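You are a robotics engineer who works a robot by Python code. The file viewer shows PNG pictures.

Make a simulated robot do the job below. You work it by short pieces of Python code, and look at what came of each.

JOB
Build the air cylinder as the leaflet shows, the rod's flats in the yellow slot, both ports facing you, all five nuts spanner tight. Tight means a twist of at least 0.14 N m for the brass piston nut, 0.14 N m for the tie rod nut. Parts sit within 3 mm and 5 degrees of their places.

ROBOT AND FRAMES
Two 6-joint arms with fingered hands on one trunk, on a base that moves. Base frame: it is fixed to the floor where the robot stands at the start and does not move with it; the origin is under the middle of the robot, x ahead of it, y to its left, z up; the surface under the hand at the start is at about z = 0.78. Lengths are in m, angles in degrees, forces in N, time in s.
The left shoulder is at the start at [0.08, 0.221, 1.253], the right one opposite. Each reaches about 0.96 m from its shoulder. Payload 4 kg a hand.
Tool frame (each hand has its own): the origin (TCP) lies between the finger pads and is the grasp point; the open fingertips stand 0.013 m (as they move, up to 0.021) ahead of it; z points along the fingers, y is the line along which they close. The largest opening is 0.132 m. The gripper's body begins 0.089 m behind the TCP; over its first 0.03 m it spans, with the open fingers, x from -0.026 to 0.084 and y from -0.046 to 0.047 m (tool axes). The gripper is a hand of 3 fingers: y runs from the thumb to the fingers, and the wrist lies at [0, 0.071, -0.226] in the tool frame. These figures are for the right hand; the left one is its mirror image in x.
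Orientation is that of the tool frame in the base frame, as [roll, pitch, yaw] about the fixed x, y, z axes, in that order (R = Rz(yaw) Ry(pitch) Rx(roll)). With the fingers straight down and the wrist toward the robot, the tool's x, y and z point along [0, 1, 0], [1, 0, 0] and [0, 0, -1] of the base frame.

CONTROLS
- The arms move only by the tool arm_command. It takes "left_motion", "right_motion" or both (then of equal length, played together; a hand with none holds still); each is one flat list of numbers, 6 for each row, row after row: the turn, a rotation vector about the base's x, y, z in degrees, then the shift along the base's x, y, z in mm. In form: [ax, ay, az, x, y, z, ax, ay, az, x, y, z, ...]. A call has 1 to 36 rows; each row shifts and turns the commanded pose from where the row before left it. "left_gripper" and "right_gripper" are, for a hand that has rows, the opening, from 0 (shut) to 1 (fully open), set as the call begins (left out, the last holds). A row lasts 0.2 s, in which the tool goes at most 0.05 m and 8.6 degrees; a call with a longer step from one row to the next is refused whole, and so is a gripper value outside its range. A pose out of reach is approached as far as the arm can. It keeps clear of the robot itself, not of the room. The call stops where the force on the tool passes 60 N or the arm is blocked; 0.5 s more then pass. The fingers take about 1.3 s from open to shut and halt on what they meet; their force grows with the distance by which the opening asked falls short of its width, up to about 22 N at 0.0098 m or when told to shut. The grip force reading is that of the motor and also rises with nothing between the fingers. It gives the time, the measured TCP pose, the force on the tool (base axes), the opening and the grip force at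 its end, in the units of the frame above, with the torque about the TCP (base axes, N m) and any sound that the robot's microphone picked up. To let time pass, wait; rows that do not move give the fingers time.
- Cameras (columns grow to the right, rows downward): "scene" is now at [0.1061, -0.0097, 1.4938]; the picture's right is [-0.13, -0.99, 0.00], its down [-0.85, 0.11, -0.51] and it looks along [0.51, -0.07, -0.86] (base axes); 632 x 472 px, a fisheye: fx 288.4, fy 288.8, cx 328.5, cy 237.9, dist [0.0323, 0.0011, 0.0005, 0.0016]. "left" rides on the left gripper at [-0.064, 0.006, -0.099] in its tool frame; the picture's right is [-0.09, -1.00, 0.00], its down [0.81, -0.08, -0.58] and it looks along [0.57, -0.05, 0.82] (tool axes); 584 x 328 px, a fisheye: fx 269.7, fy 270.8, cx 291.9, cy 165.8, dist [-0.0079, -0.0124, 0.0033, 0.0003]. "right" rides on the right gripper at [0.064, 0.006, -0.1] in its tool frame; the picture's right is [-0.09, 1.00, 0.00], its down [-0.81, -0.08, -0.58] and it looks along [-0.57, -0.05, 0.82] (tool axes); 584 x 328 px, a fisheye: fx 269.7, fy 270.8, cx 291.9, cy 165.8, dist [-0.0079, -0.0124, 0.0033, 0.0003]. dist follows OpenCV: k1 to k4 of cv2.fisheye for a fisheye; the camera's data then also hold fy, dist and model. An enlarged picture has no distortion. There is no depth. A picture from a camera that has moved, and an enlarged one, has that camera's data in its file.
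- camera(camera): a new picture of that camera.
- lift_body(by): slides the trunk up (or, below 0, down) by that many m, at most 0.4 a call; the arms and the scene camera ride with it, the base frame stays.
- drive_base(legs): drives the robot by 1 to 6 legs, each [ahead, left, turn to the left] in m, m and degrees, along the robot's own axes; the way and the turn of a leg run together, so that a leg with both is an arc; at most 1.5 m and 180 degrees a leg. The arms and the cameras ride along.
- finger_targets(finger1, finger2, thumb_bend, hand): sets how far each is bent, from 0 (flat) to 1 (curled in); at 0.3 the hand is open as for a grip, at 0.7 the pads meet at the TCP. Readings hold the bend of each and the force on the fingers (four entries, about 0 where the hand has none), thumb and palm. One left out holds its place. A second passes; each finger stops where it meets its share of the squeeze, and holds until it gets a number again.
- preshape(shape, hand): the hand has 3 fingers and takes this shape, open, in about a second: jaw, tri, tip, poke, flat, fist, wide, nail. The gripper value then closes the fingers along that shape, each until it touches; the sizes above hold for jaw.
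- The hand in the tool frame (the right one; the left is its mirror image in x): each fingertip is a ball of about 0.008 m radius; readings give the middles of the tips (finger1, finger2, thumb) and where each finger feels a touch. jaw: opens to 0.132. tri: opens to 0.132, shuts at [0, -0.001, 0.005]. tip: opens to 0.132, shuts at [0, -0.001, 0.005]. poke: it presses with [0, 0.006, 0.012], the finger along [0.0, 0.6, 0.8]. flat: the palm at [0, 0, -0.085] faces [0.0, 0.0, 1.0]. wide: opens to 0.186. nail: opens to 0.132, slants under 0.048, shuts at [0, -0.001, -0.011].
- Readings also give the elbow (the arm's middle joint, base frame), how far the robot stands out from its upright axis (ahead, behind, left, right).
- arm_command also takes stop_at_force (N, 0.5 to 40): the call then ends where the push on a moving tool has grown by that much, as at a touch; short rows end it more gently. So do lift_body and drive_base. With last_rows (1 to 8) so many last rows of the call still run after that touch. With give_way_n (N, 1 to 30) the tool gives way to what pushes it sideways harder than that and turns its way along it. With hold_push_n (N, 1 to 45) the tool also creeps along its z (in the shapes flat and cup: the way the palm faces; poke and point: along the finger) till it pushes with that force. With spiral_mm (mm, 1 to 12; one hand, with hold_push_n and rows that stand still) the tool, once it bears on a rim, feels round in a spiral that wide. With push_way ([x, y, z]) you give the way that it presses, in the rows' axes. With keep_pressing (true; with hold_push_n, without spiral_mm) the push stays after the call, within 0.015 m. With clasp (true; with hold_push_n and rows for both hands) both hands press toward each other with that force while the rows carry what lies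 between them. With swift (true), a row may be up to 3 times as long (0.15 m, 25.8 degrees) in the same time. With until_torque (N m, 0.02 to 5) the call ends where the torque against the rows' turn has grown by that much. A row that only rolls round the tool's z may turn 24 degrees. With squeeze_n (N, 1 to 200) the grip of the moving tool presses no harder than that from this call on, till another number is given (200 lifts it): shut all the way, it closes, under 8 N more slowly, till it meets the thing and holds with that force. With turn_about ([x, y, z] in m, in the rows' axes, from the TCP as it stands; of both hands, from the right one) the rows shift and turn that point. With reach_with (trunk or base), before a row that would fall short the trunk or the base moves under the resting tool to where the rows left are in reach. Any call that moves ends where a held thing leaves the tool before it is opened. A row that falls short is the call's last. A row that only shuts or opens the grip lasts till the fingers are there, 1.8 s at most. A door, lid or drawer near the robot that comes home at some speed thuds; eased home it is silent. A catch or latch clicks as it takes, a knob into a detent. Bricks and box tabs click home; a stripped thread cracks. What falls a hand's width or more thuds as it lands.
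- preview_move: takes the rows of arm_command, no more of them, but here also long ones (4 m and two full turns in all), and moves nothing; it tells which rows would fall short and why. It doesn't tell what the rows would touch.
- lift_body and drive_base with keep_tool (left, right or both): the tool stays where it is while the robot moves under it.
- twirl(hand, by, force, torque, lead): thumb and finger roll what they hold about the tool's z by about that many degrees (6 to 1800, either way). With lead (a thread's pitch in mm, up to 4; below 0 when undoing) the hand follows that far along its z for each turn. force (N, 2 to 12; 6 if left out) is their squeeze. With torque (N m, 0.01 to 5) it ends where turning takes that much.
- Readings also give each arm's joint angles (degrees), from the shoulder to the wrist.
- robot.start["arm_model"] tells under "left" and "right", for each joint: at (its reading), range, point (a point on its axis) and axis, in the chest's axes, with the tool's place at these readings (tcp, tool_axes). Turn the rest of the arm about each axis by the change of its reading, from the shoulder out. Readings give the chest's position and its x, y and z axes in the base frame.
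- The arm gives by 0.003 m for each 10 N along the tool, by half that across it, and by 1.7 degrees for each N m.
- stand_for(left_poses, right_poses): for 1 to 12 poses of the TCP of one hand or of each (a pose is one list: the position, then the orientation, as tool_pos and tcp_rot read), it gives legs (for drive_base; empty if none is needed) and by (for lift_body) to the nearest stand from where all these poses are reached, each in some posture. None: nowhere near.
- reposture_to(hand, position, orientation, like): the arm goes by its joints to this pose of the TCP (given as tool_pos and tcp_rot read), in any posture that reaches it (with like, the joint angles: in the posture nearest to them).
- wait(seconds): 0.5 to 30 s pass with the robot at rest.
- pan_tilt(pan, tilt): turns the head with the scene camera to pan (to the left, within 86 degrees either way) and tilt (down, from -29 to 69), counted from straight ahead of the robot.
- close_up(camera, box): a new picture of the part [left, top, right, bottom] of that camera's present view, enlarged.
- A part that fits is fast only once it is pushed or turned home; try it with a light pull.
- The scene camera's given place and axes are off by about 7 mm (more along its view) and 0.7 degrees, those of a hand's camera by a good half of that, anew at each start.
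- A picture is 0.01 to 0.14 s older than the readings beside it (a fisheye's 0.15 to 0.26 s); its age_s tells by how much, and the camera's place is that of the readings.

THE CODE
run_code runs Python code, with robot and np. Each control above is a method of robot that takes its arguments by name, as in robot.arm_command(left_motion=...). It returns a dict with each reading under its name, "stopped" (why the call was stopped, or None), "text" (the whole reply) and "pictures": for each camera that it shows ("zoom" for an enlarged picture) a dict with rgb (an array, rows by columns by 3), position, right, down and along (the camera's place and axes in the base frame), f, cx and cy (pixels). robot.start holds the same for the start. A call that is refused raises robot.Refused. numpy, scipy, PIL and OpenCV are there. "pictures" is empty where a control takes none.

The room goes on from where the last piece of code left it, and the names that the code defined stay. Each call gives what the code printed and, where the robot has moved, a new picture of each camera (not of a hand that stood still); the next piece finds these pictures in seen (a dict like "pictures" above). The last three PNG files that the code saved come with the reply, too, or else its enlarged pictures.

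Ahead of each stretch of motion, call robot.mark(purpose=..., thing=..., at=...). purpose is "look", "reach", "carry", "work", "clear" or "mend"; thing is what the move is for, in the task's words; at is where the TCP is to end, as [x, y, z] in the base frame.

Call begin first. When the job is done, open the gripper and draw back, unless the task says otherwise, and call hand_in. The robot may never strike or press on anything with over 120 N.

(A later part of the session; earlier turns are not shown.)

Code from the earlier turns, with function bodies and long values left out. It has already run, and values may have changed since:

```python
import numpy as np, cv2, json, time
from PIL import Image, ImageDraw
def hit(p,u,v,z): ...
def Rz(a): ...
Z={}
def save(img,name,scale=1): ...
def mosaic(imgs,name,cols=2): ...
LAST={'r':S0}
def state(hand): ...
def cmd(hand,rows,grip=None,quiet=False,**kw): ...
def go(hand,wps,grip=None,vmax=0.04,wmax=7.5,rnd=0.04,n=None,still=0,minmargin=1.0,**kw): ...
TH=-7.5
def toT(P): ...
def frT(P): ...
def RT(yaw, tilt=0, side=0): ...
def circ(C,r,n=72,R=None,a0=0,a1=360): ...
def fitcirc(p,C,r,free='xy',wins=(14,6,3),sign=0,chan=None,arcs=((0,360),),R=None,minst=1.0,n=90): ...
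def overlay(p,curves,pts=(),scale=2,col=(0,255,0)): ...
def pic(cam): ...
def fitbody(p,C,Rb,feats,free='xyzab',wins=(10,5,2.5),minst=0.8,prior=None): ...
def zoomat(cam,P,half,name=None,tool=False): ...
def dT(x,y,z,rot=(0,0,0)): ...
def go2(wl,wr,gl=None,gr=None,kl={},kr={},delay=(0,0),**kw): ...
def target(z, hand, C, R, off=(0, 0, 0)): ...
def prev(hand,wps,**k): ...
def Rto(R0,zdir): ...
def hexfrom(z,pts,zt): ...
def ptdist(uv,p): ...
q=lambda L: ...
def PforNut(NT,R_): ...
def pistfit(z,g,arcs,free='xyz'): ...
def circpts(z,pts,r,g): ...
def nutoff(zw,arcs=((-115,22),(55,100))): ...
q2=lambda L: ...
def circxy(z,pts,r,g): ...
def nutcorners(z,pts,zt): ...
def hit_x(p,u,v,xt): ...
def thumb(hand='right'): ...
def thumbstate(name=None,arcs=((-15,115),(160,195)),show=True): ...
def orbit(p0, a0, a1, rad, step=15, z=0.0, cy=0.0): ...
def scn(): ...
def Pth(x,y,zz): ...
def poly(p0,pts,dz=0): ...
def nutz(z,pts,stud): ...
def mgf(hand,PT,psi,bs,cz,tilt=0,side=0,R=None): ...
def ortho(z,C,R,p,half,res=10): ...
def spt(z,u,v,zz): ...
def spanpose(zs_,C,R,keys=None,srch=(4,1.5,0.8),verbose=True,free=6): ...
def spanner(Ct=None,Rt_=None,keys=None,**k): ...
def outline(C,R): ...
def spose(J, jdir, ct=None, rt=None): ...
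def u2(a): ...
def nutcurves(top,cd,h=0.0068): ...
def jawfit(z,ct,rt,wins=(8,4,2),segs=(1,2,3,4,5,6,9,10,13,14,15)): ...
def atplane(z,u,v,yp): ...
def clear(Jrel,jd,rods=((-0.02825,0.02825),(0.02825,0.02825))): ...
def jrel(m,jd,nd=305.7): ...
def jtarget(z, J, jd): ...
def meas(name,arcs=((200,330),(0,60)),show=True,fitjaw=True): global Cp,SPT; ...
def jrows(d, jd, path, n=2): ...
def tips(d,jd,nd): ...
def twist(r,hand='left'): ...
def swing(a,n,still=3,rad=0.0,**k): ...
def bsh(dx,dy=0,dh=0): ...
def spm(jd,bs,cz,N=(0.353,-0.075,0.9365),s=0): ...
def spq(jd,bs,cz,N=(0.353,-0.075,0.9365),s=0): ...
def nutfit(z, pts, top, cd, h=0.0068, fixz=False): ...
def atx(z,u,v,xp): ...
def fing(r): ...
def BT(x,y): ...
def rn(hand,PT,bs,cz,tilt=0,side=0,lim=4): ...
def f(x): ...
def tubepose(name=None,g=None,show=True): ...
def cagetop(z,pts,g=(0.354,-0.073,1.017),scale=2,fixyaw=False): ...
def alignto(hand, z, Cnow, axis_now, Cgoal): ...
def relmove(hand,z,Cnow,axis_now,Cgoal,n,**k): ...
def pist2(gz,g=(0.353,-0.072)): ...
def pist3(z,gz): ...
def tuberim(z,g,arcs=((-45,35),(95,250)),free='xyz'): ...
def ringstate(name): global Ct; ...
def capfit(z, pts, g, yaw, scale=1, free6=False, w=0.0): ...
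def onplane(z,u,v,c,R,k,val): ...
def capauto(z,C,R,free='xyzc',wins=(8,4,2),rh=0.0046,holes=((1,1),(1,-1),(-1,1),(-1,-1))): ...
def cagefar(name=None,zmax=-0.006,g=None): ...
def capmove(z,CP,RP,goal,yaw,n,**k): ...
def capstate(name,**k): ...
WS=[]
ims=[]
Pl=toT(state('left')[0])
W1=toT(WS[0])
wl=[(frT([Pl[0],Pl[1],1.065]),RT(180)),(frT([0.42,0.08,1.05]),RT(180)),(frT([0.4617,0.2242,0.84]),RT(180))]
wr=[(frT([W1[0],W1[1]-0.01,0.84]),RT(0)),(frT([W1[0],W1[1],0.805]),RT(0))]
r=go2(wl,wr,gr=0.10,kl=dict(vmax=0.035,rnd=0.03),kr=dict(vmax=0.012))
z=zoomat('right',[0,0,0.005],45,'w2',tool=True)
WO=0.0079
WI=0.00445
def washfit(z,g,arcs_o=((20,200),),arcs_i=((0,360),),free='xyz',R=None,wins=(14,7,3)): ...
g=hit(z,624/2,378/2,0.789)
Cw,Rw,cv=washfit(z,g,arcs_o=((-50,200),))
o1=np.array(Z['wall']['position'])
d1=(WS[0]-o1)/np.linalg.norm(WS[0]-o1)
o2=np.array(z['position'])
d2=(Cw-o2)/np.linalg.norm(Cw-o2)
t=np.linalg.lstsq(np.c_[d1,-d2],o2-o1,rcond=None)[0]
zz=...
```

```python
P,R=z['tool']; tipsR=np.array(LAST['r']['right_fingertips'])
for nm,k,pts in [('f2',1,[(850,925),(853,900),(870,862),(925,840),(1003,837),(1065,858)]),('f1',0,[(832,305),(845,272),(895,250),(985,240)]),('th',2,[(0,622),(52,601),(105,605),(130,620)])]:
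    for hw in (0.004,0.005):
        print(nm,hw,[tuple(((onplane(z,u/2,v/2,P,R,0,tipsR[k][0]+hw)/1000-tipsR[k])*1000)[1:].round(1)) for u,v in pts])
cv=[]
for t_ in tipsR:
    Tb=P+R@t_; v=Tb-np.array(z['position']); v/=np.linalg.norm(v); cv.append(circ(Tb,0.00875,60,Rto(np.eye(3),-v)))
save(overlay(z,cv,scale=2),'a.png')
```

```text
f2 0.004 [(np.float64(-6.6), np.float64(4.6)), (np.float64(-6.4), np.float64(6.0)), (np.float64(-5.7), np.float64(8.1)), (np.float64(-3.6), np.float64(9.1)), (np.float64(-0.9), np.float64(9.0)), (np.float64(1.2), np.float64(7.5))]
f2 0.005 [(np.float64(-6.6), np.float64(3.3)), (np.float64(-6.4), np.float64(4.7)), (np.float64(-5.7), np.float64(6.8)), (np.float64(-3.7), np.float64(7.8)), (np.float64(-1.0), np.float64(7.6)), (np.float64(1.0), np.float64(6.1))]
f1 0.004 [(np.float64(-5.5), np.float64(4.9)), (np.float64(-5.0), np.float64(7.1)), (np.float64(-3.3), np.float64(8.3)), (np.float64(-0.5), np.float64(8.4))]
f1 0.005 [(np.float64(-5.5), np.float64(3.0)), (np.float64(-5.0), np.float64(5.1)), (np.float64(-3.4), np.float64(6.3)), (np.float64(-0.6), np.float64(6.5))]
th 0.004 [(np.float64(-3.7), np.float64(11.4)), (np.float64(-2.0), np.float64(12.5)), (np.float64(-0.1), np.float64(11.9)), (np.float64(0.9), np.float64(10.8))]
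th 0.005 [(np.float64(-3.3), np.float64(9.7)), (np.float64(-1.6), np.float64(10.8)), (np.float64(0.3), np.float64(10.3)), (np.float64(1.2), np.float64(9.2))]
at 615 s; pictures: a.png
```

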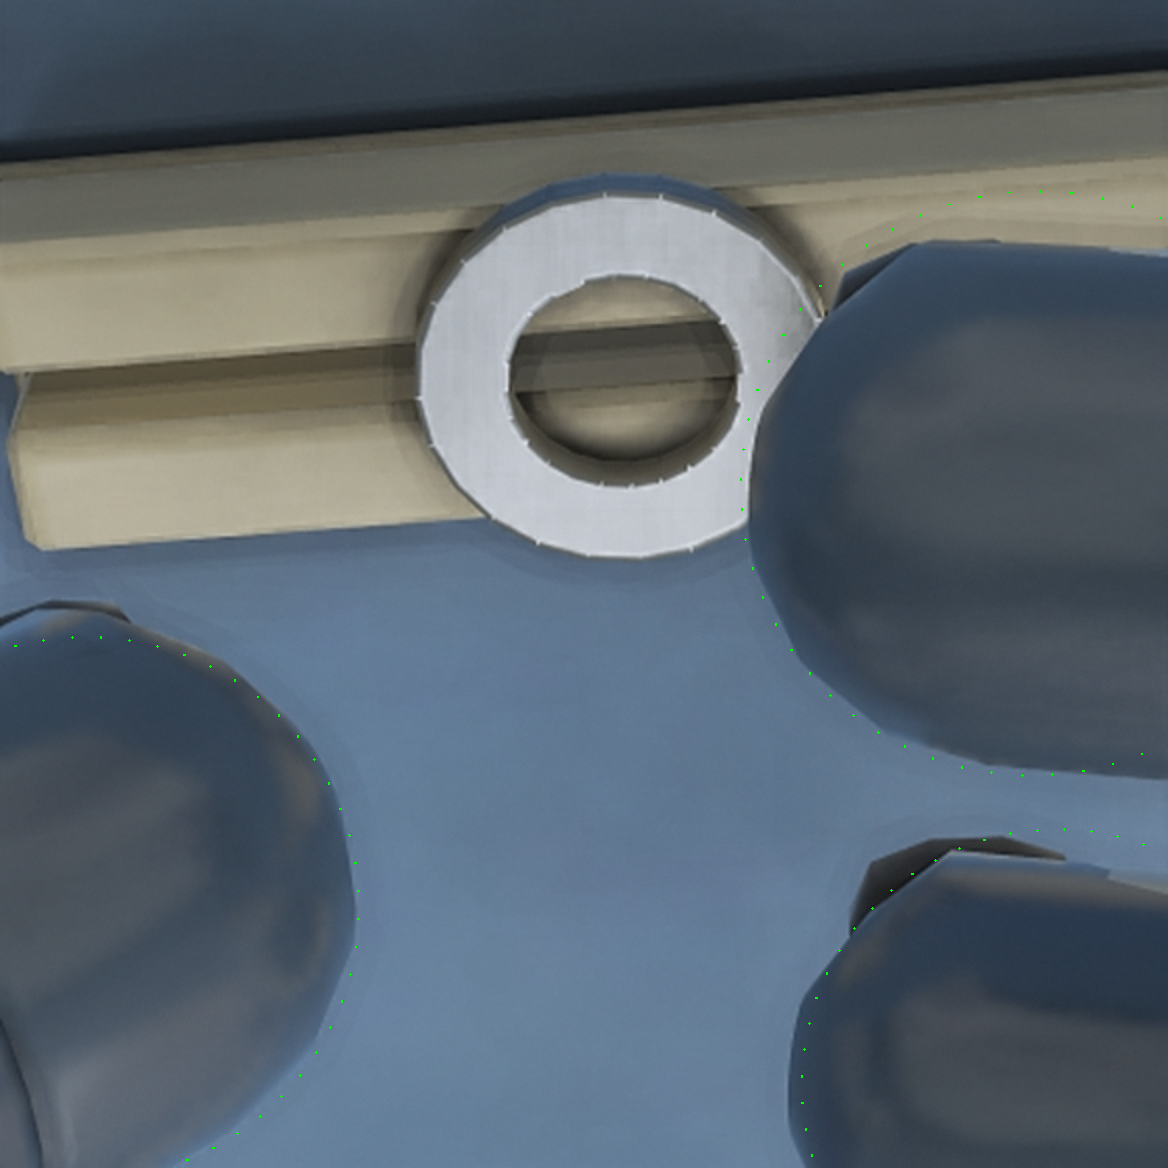

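```python
Rg=RT(0,0,5); Pg=target(z,'right',Cw,Rg,(0.0002,-0.0003,0.0005)); print(toT(Pg))
r=go('right',[(Pg,Rg)],grip=0.065,vmax=0.004,wmax=1.5,stop_at_force=3); print(r['right_fingertips'])
z=zoomat('right',[0,0,-0.003],36,'w3',tool=True); P,R=z['tool']
Cw,Rw,cv=washfit(z,Cw,arcs_o=((10,70),),arcs_i=((10,130),),free='xy',wins=(40,16,4)); save(overlay(z,cv,scale=2),'a.png')
```

```text
[ 0.4425 -0.2396  0.7887]
t 617.0 stopped: None | right pos [0.4089, -0.2938, 0.7893] rot [-174.7, 0.3, -7.8] F [-0.4, 1.1, 0.8] M [0.0, -0.04, -0.01] open 0.0082 grip 0.0 ff [0.1, 0.0, 0.0, 0.0, 0.0, 0.0] q [6.4, -5.1, 0.0, 69.2, 46.7, -76.2, 67.2]
   > right joints allow a turn about the tool's z of: [70.0, -260.0]
   > stops so far: 1
[[0.0111, 0.0123, -0.0116], [-0.0124, 0.0115, -0.0113], [0.0005, -0.0131, -0.0119]]
washer [ 0.441  -0.2371  0.7884] in tool [-0.6 -0.4  2. ] normal in tool [-0.006 -0.091 -0.996] {'med': 0.49, 'n': 34, 'inl': 29}
at 617 s; pictures: scene, right, a.png
```

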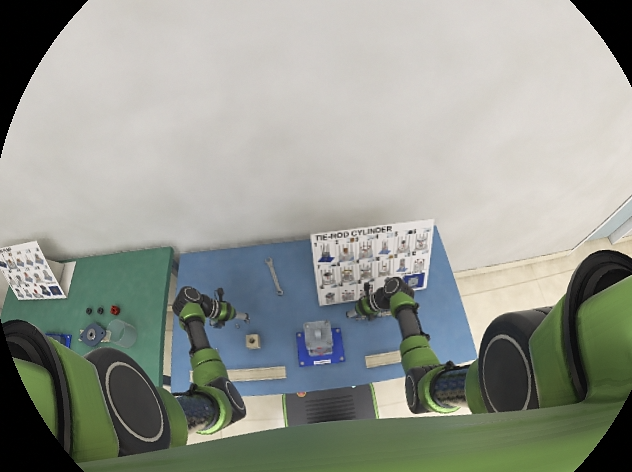

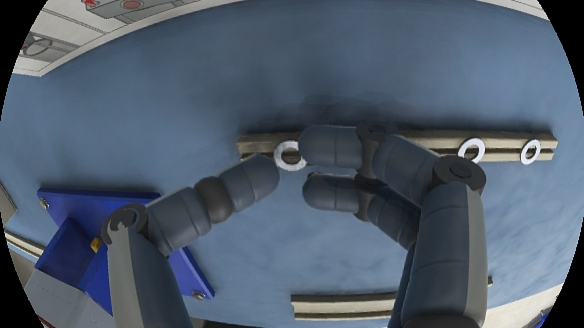

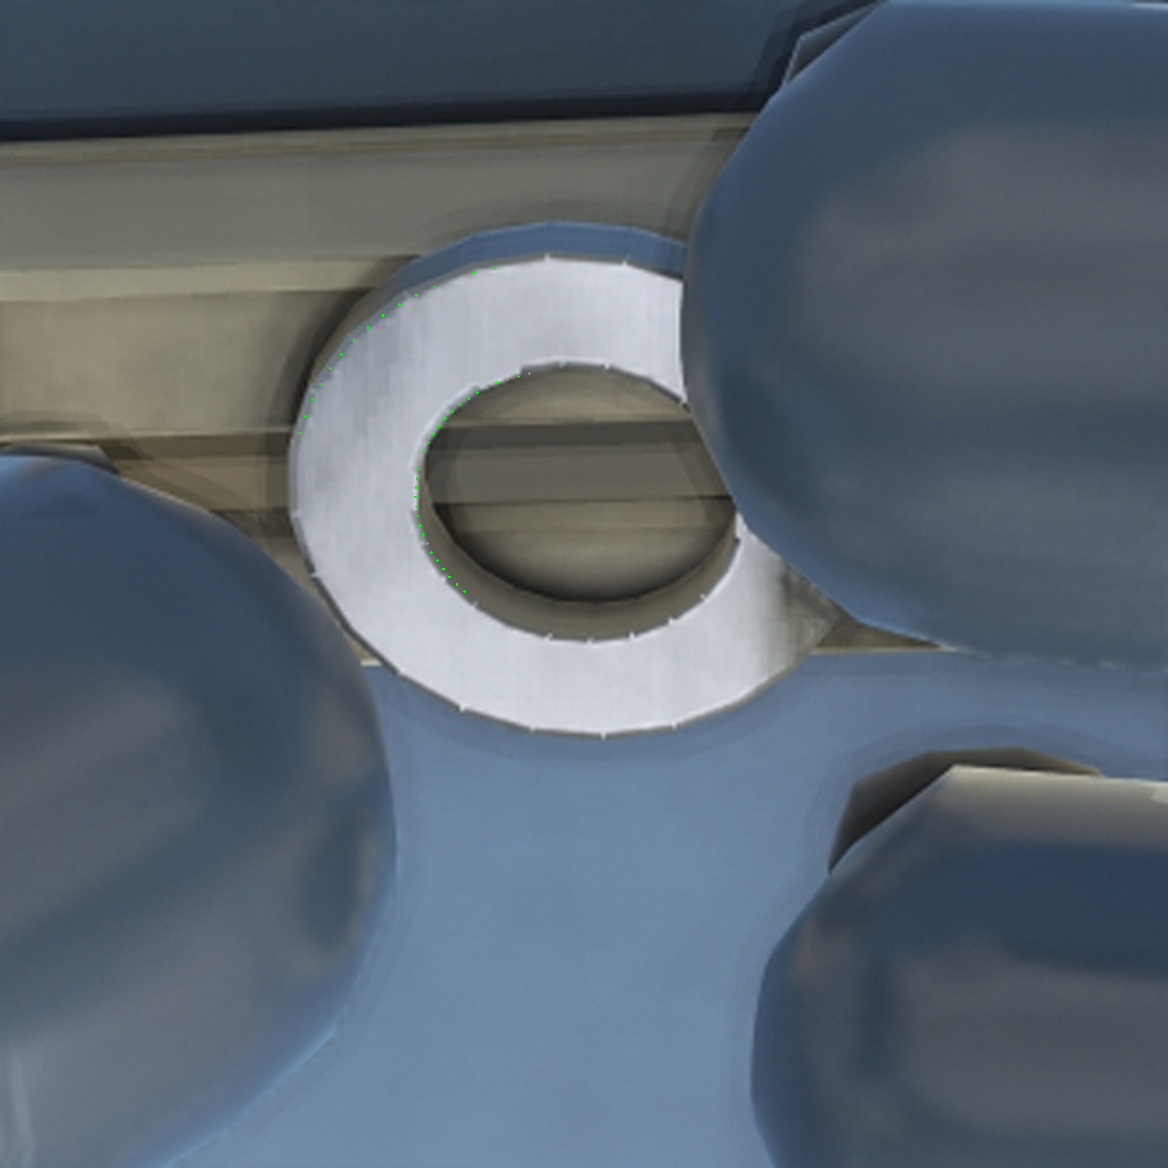

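```python
Cw,Rw,cv=washfit(z,Cw,arcs_o=((-15,100),(135,210)),arcs_i=((-25,250),),free='xyz')
r=cmd('right',dT(-0.3,0.2,-0.8)*2+[0.0]*6*4,hold_push_n=2.5); print(r['right_fingertips'])
z=zoomat('right',[0,0,-0.003],36,'w4',tool=True); P,R=z['tool']
Cw,Rw,cv=washfit(z,Cw,arcs_o=((-15,60),),arcs_i=((-10,80),(190,240)),free='xy',wins=(30,12,4)); save(overlay(z,cv,scale=2),'a.png')
```

```text
washer [ 0.4421 -0.2373  0.7902] in tool [ 0.4 -0.4  0.2] normal in tool [-0.006 -0.091 -0.996] {'med': 1.05, 'n': 78, 'inl': 37}
t 618.4 stopped: None | right pos [0.4079, -0.2932, 0.7851] rot [-174.8, 0.2, -7.8] F [-0.2, -0.1, 2.2] M [-0.04, 0.02, 0.01] open 0.0086 grip 0.1 ff [2.3, 0.1, 0.0, 0.0, 0.1, 0.1] q [6.3, -4.9, 0.0, 68.2, 46.8, -75.5, 66.7]
   > left_mean force: [-0.17, -0.17, 0.15]
   > right_mean force: [-0.47, -0.52, 2.46]
   > right_touch: [[0.008, 0.0153, -0.0039], -, -]
   > right joints allow a turn about the tool's z of: [70.0, -260.0]
   > stops so far: 1
[[0.0111, 0.0123, -0.0116], [-0.0124, 0.0115, -0.0113], [0.0005, -0.0131, -0.0119]]
washer [ 0.4419 -0.2366  0.7902] in tool [ 1.6 -0.2 -4.8] normal in tool [-0.003 -0.091 -0.996] {'med': 0.62, 'n': 41, 'inl': 30}
at 618 s; pictures: scene, right, a.png
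```

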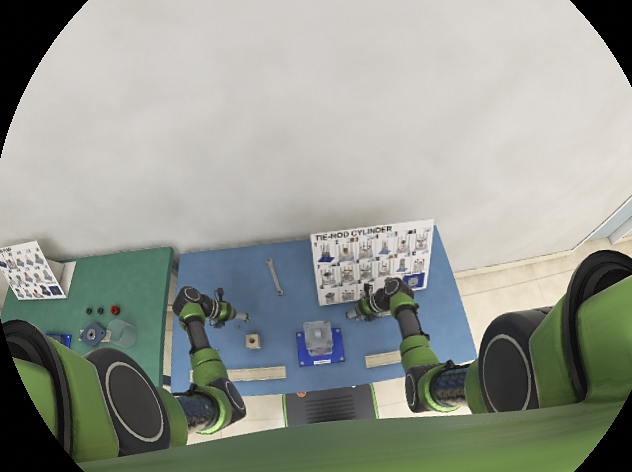

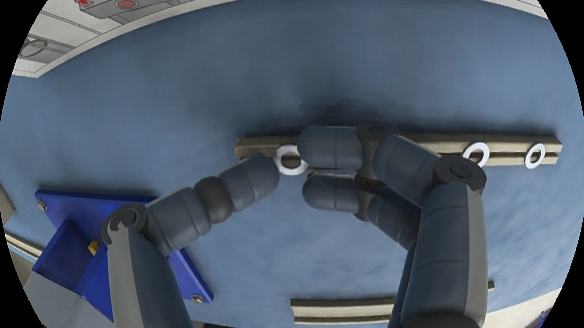

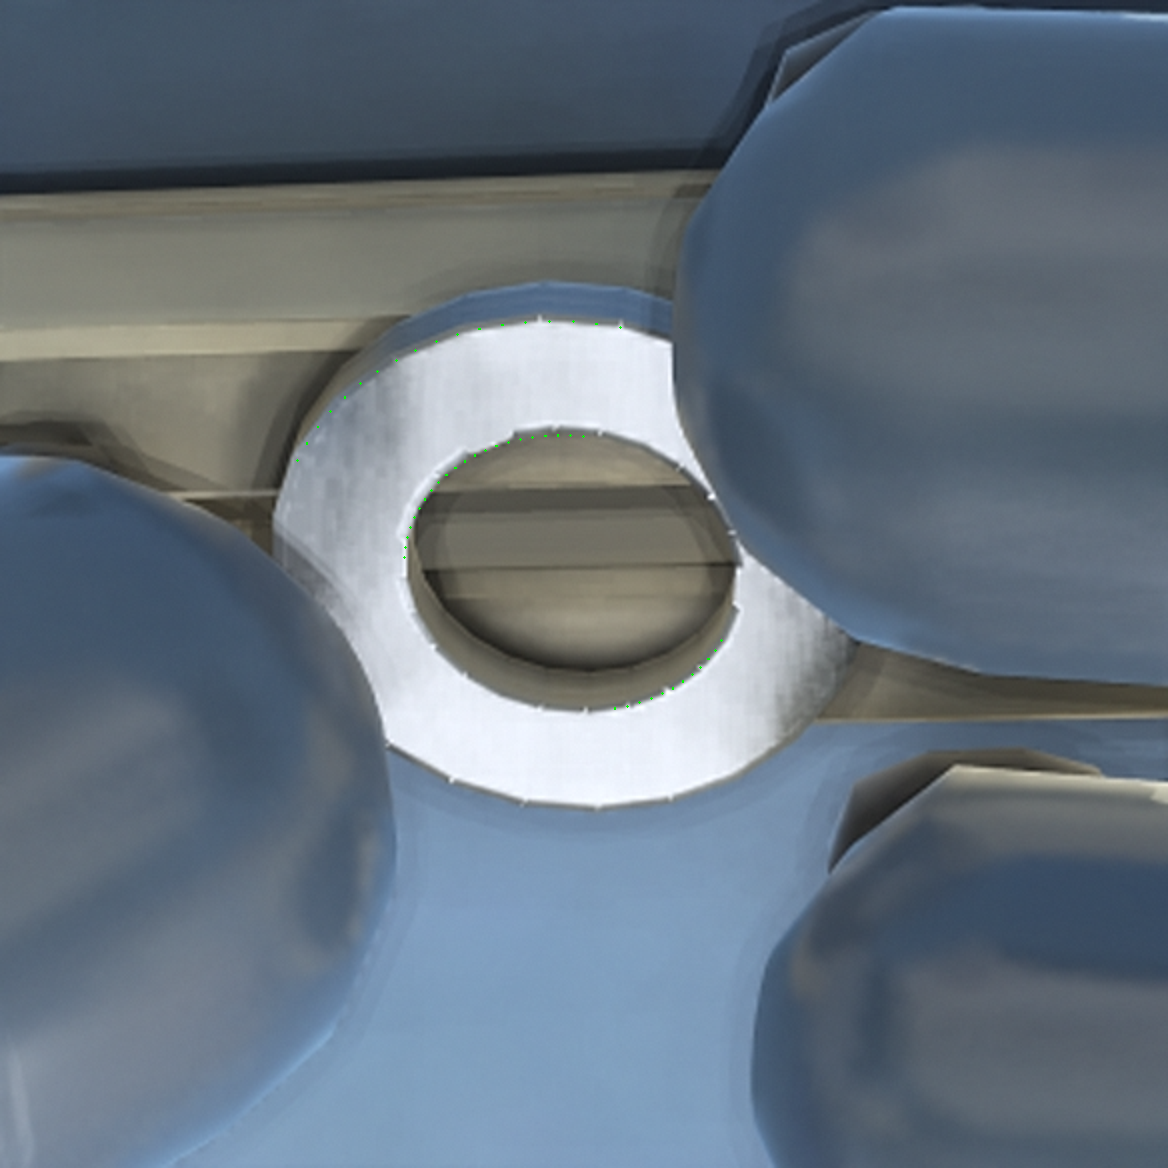

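```python
r=cmd('right',dT(0.35,0,0)*2+[0.0]*6*4,grip=0,squeeze_n=3,hold_push_n=2.5); print(r['right_fingertips'])
z=zoomat('right',[0,0,-0.003],36,'w5',tool=True); save(z,'a.png',2)
```

```text
t 620.3 stopped: None | right pos [0.4083, -0.2929, 0.7853] rot [-174.7, 0.2, -7.7] F [0.3, 1.3, 2.9] M [0.03, 0.0, 0.0] open 0.0013 grip 3.1 ff [2.4, 3.5, 0.0, 0.1, 5.8, 0.0] q [6.3, -4.8, 0.0, 68.1, 46.9, -75.6, 66.6]
   > left_mean force: [0.08, -0.08, -0.03]
   > right_mean force: [-0.26, 0.54, 1.71]
   > right_touch: [[0.007, 0.0023, -0.0043], [-0.0068, 0.002, -0.0034], [0.0012, -0.0076, -0.002]]
   > right joints allow a turn about the tool's z of: [70.0, -260.0]
   > stops so far: 1
[[0.0115, 0.0079, -0.0108], [-0.0118, 0.0079, -0.0102], [-0.0001, -0.0096, -0.0118]]
at 620 s; pictures: scene, right, a.png
```

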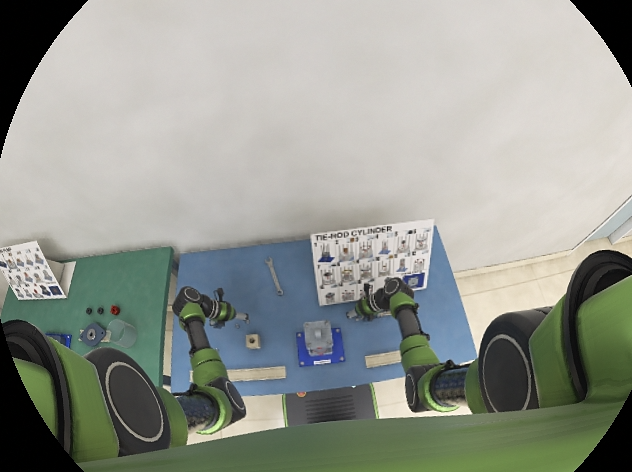

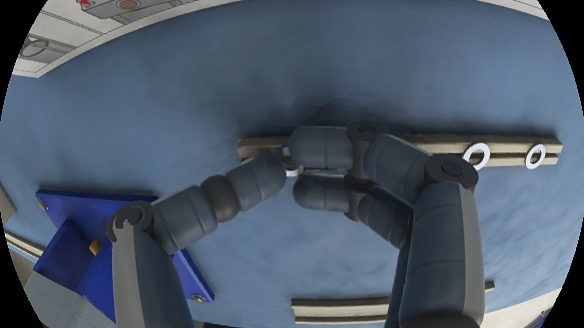

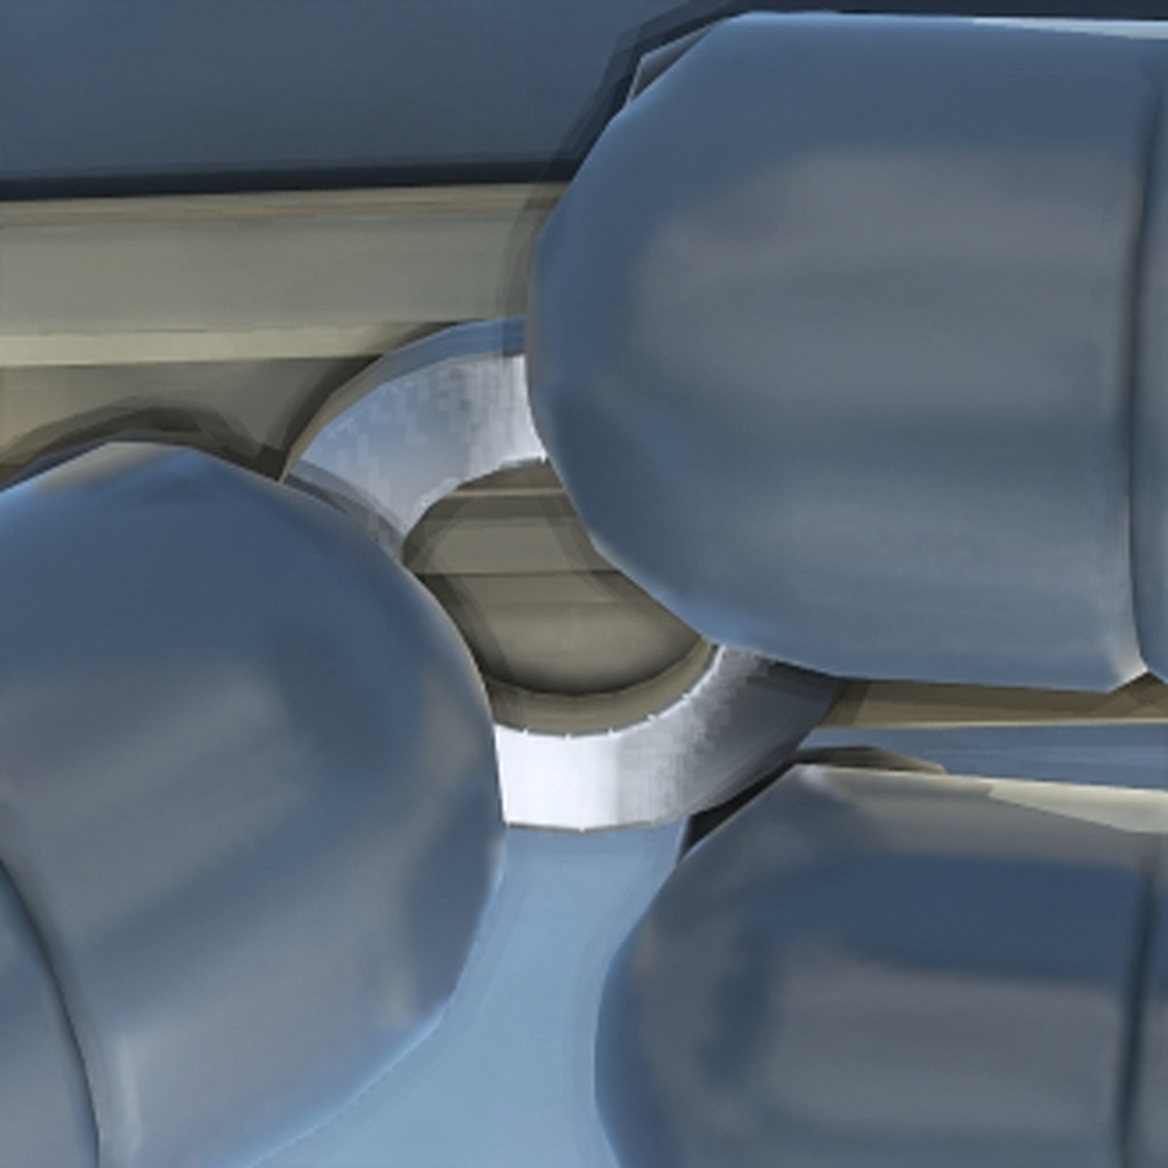

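```python
r=cmd('right',dT(0,0,1.5)*2+dT(0,0,3)*3); print(r['right_fingertips'])
z=zoomat('right',[0,0,-0.003],36,'w6',tool=True); save(z,'a.png',2)
```

```text
t 621.8 stopped: None | right pos [0.4077, -0.2939, 0.7954] rot [-174.7, 0.3, -7.8] F [-0.1, 0.1, 0.5] M [0.01, 0.0, 0.0] open 0.0008 grip 3.2 ff [2.2, 3.3, 0.0, 0.0, 2.5, 0.0] q [6.2, -5.9, 0.0, 71.4, 46.5, -77.0, 68.4]
   > right_touch: [[0.0071, 0.0028, -0.0041], [-0.0066, 0.0021, -0.0022], [0.0, -0.0082, -0.0022]]
   > right joints allow a turn about the tool's z of: [70.0, -260.0]
   > stops so far: 1
[[0.0115, 0.0079, -0.0108], [-0.0118, 0.0079, -0.0102], [-0.0001, -0.0096, -0.0118]]
at 622 s; pictures: scene, right, a.png
```

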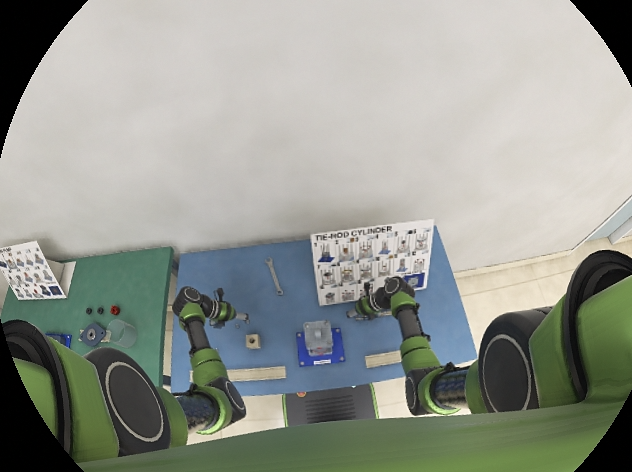

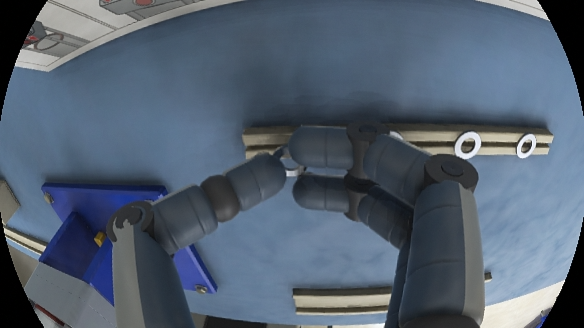

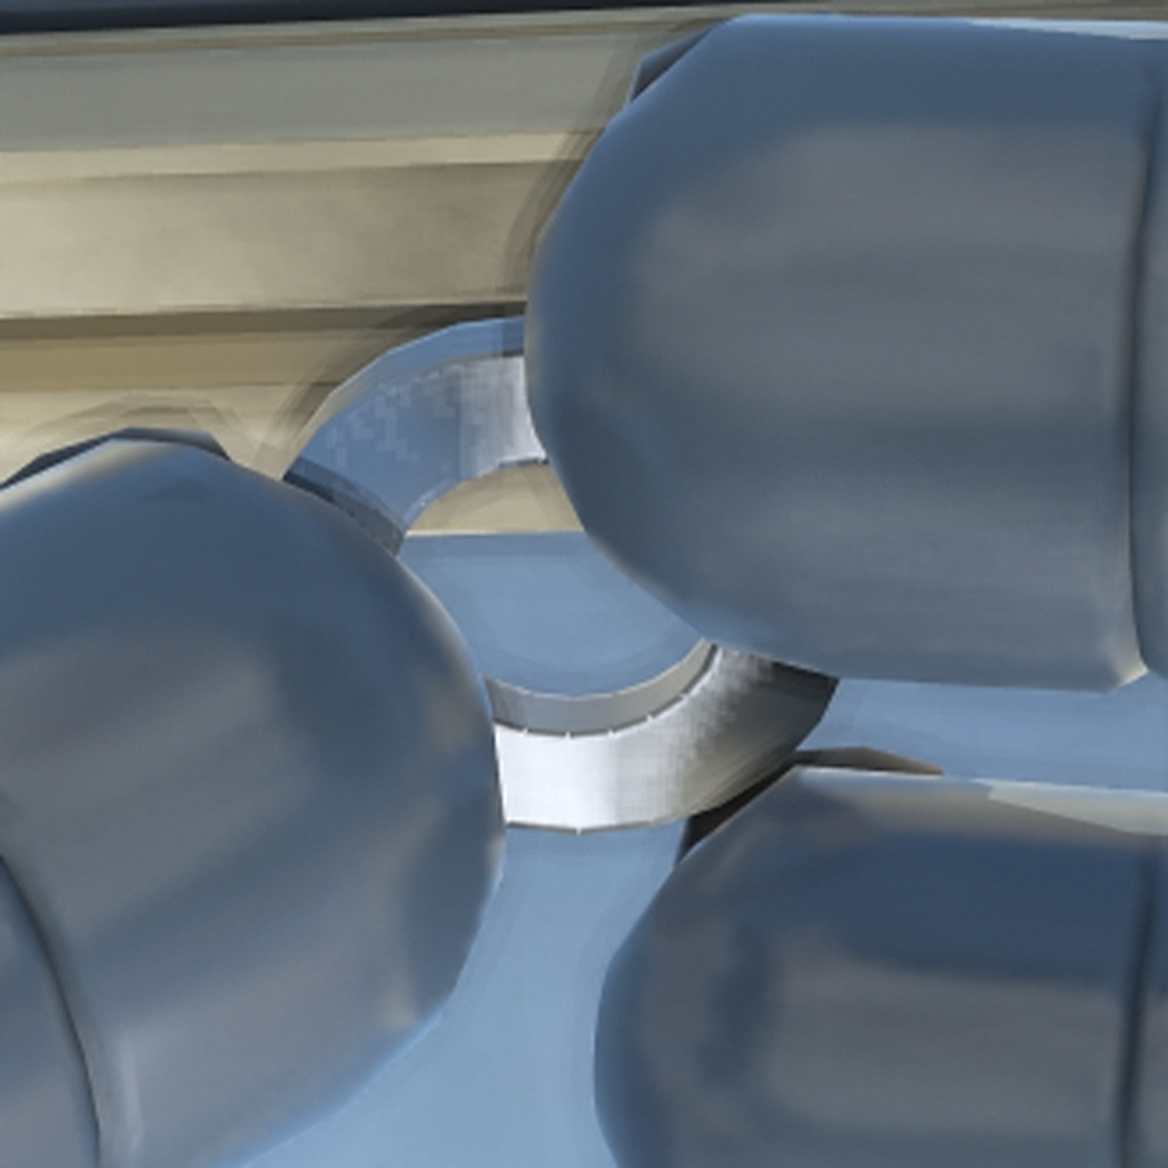

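```python
def washin(z,zt=-0.0038,g=(0.0003,-0.0003),nrm=None,arcs_o=((-5,40),(160,205)),arcs_i=((0,50),(150,235))):
    P,R=z['tool']; Rb=R@RT(0,0,5).T@Rz(TH) if nrm is None else nrm
    f=[dict(z=0,r=0.008,arcs=arcs_o[1:],sign=0),dict(z=0,r=0.00455,arcs=arcs_i,sign=0),dict(z=-0.0016,r=0.008,arcs=arcs_o[:1],sign=0,maxwin=6)]
    C,Rb2,i,cv=fitbody(z,P+R@np.array([g[0],g[1],zt]),Rb,f,free='xy',wins=(10,5,2.5)); c=R.T@(C-P); print('washer in tool',(c*1000).round(2),i); return c,R.T@Rb[:,2],cv
wt,wn,cv=washin(z); save(overlay(z,cv,scale=1),'a.png')
CGR=np.array([0.353,-0.0722,1.0177])
def rodpos(sx,sy,C=CGR): return np.array(C)+Rz(-0.3)@np.array([sx*0.02825,sy*0.02825,0])
def wpose(PT,psi): R=RT(psi,0,0)@RT(0).T@RT(0,0,5); return frT(PT)-R@wt,R
P0,R0=state('right'); goal=wpose(rodpos(1,1)+[0,0,0.016],27)
wr=[(P0+[0,0,0.06],R0),(frT([0.44,-0.18,1.04]),wpose([0,0,0],8)[1]),(frT([0.40,-0.06,1.06]),goal[1]),goal]
o=prev('right',wr,vmax=0.025,rnd=0.03); print(o)
if o[0][0]>1.5:
    robot.mark(purpose="carry",thing="first washer",at=(goal[0]-[0,0,0.018]).tolist())
    r=go('right',wr,vmax=0.025,rnd=0.03)
    z=zoomat('right',[-0.01,0.01,0.012],95,'w7',tool=True); save(z,'b.png',2)
```

```text
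washer in tool [ 0.07 -0.75 -3.76] {'med': 0.6, 'n': 46, 'inl': 30}
((np.float64(11.1), np.float64(6.2), array([-32.,  -8.,   0., 114.,  45., -98., 105.])), 18, 'every row is in reach')
t 625.8 stopped: None | right pos [0.3725, -0.0932, 1.0304] rot [-174.9, 0.1, 19.6] F [0.3, -0.4, 0.9] M [0.01, 0.01, 0.03] open 0.0008 grip 3.6 ff [2.4, 2.6, 0.0, 0.0, 2.1, 0.1] q [-32.1, -8.2, 0.0, 114.3, 45.3, -97.7, 105.0]
   > right_touch: [[0.0074, 0.0039, -0.0029], [-0.007, 0.0019, -0.0029], [-0.0001, -0.0079, -0.0012]]
   > right joints allow a turn about the tool's z of: [60.0, -20.0]
   > stops so far: 1
at 626 s; pictures: scene, right, a.png, b.png
```

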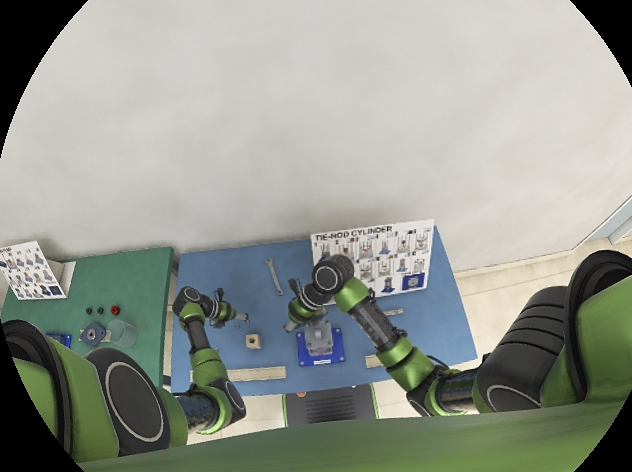

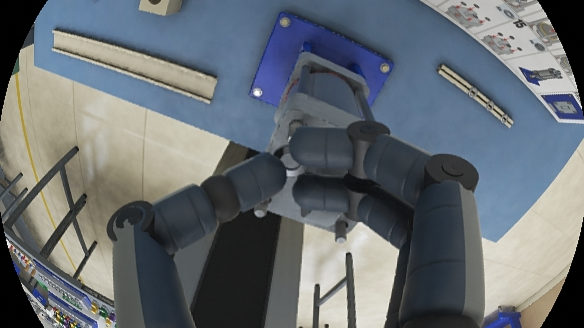

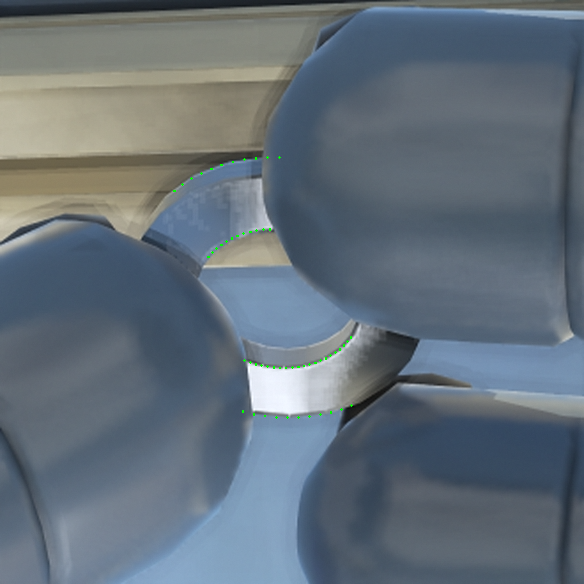

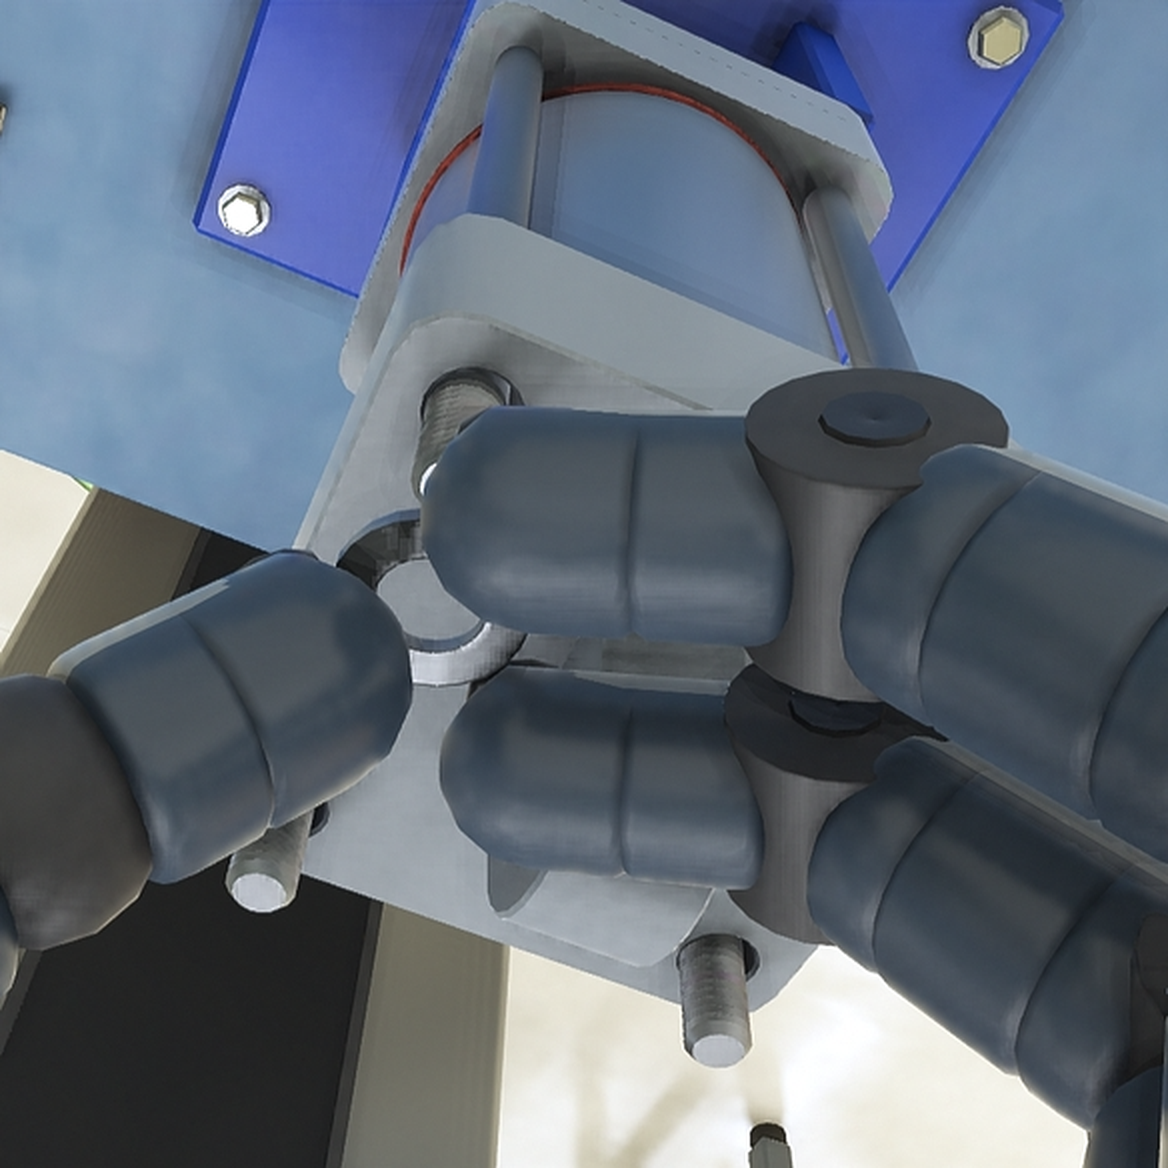

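```python
import inspect
p=pic('right')
print(LAST['r']['text'][:3000])
save(p['rgb'],'a.png',2)
z=zoomat('right',[0,0,0.0],70,'w8',tool=True)
print(z['rgb'].shape, z['f'])
save(z['rgb'],'b.png',2)
s=pic('scene')
z2=zoomat('scene',rodpos(1,1),40,'s8')
save(z2['rgb'],'c.png',2)
```

```text
clock: 625.8
left_tool_pos: [0.4864, 0.1637, 0.84]
left_tcp_rot: [179.9, -0.2, 172.5]
left_force: [-0.8, -0.8, 0.3]
left_moment: [0.01, 0.0, 0.03]
left_opening: 0.0853
left_finger_force: 0.0
left_shape: jaw
left_bend: [0.44, 0.44, 0.45]
left_finger forces: [0.1, 0.0, 0.0, 0.1, 0.1, 0.1]
left_fingertips: [[-0.0119, 0.0513, 0.0058], [0.012, 0.0519, 0.0045], [-0.0002, -0.053, 0.0041]]
left_joint angles: [25.7, -1.6, 0.0, 76.4, 35.4, -93.9, 60.7]
left_elbow: [0.1923, 0.1345, 1.1923]
right_tool_pos: [0.3725, -0.0932, 1.0304]
right_tcp_rot: [-174.9, 0.1, 19.6]
right_force: [0.3, -0.4, 0.9]
right_moment: [0.01, 0.01, 0.03]
right_opening: 0.0008
right_finger_force: 3.6
right_shape: nail
right_bend: [0.74, 0.74, 0.57]
right_finger forces: [2.4, 2.6, 0.0, 0.0, 2.1, 0.1]
right_fingertips: [[0.012, 0.0097, -0.0105], [-0.0118, 0.0079, -0.0102], [-0.0001, -0.0096, -0.0118]]
right_touch: [[0.0074, 0.0039, -0.0029], [-0.007, 0.0019, -0.0029], [-0.0001, -0.0079, -0.0012]]
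right_joint angles: [-32.1, -8.2, 0.0, 114.3, 45.3, -97.7, 105.0]
right_elbow: [0.0958, -0.3203, 1.1963]
right joints allow a turn about the tool's z of: [60.0, -20.0]
trunk travel left (down, up): [-0.821, 0.019]
robot x, y, heading: [0.0606, -0.0854, -7.4]
stands out: [0.483, 0.29, 0.437, 0.319]
chest position: [0.06, -0.0838, 1.5687]
chest axes: [[0.9918, -0.1281, -0.0013], [0.1281, 0.9918, -0.0005], [0.0014, 0.0003, 1.0]]
head pan, tilt: [-7.5, 58.9]
stops so far: 1
(584, 584, 3) 1065.8
at 626 s; pictures: a.png, b.png, c.png
```

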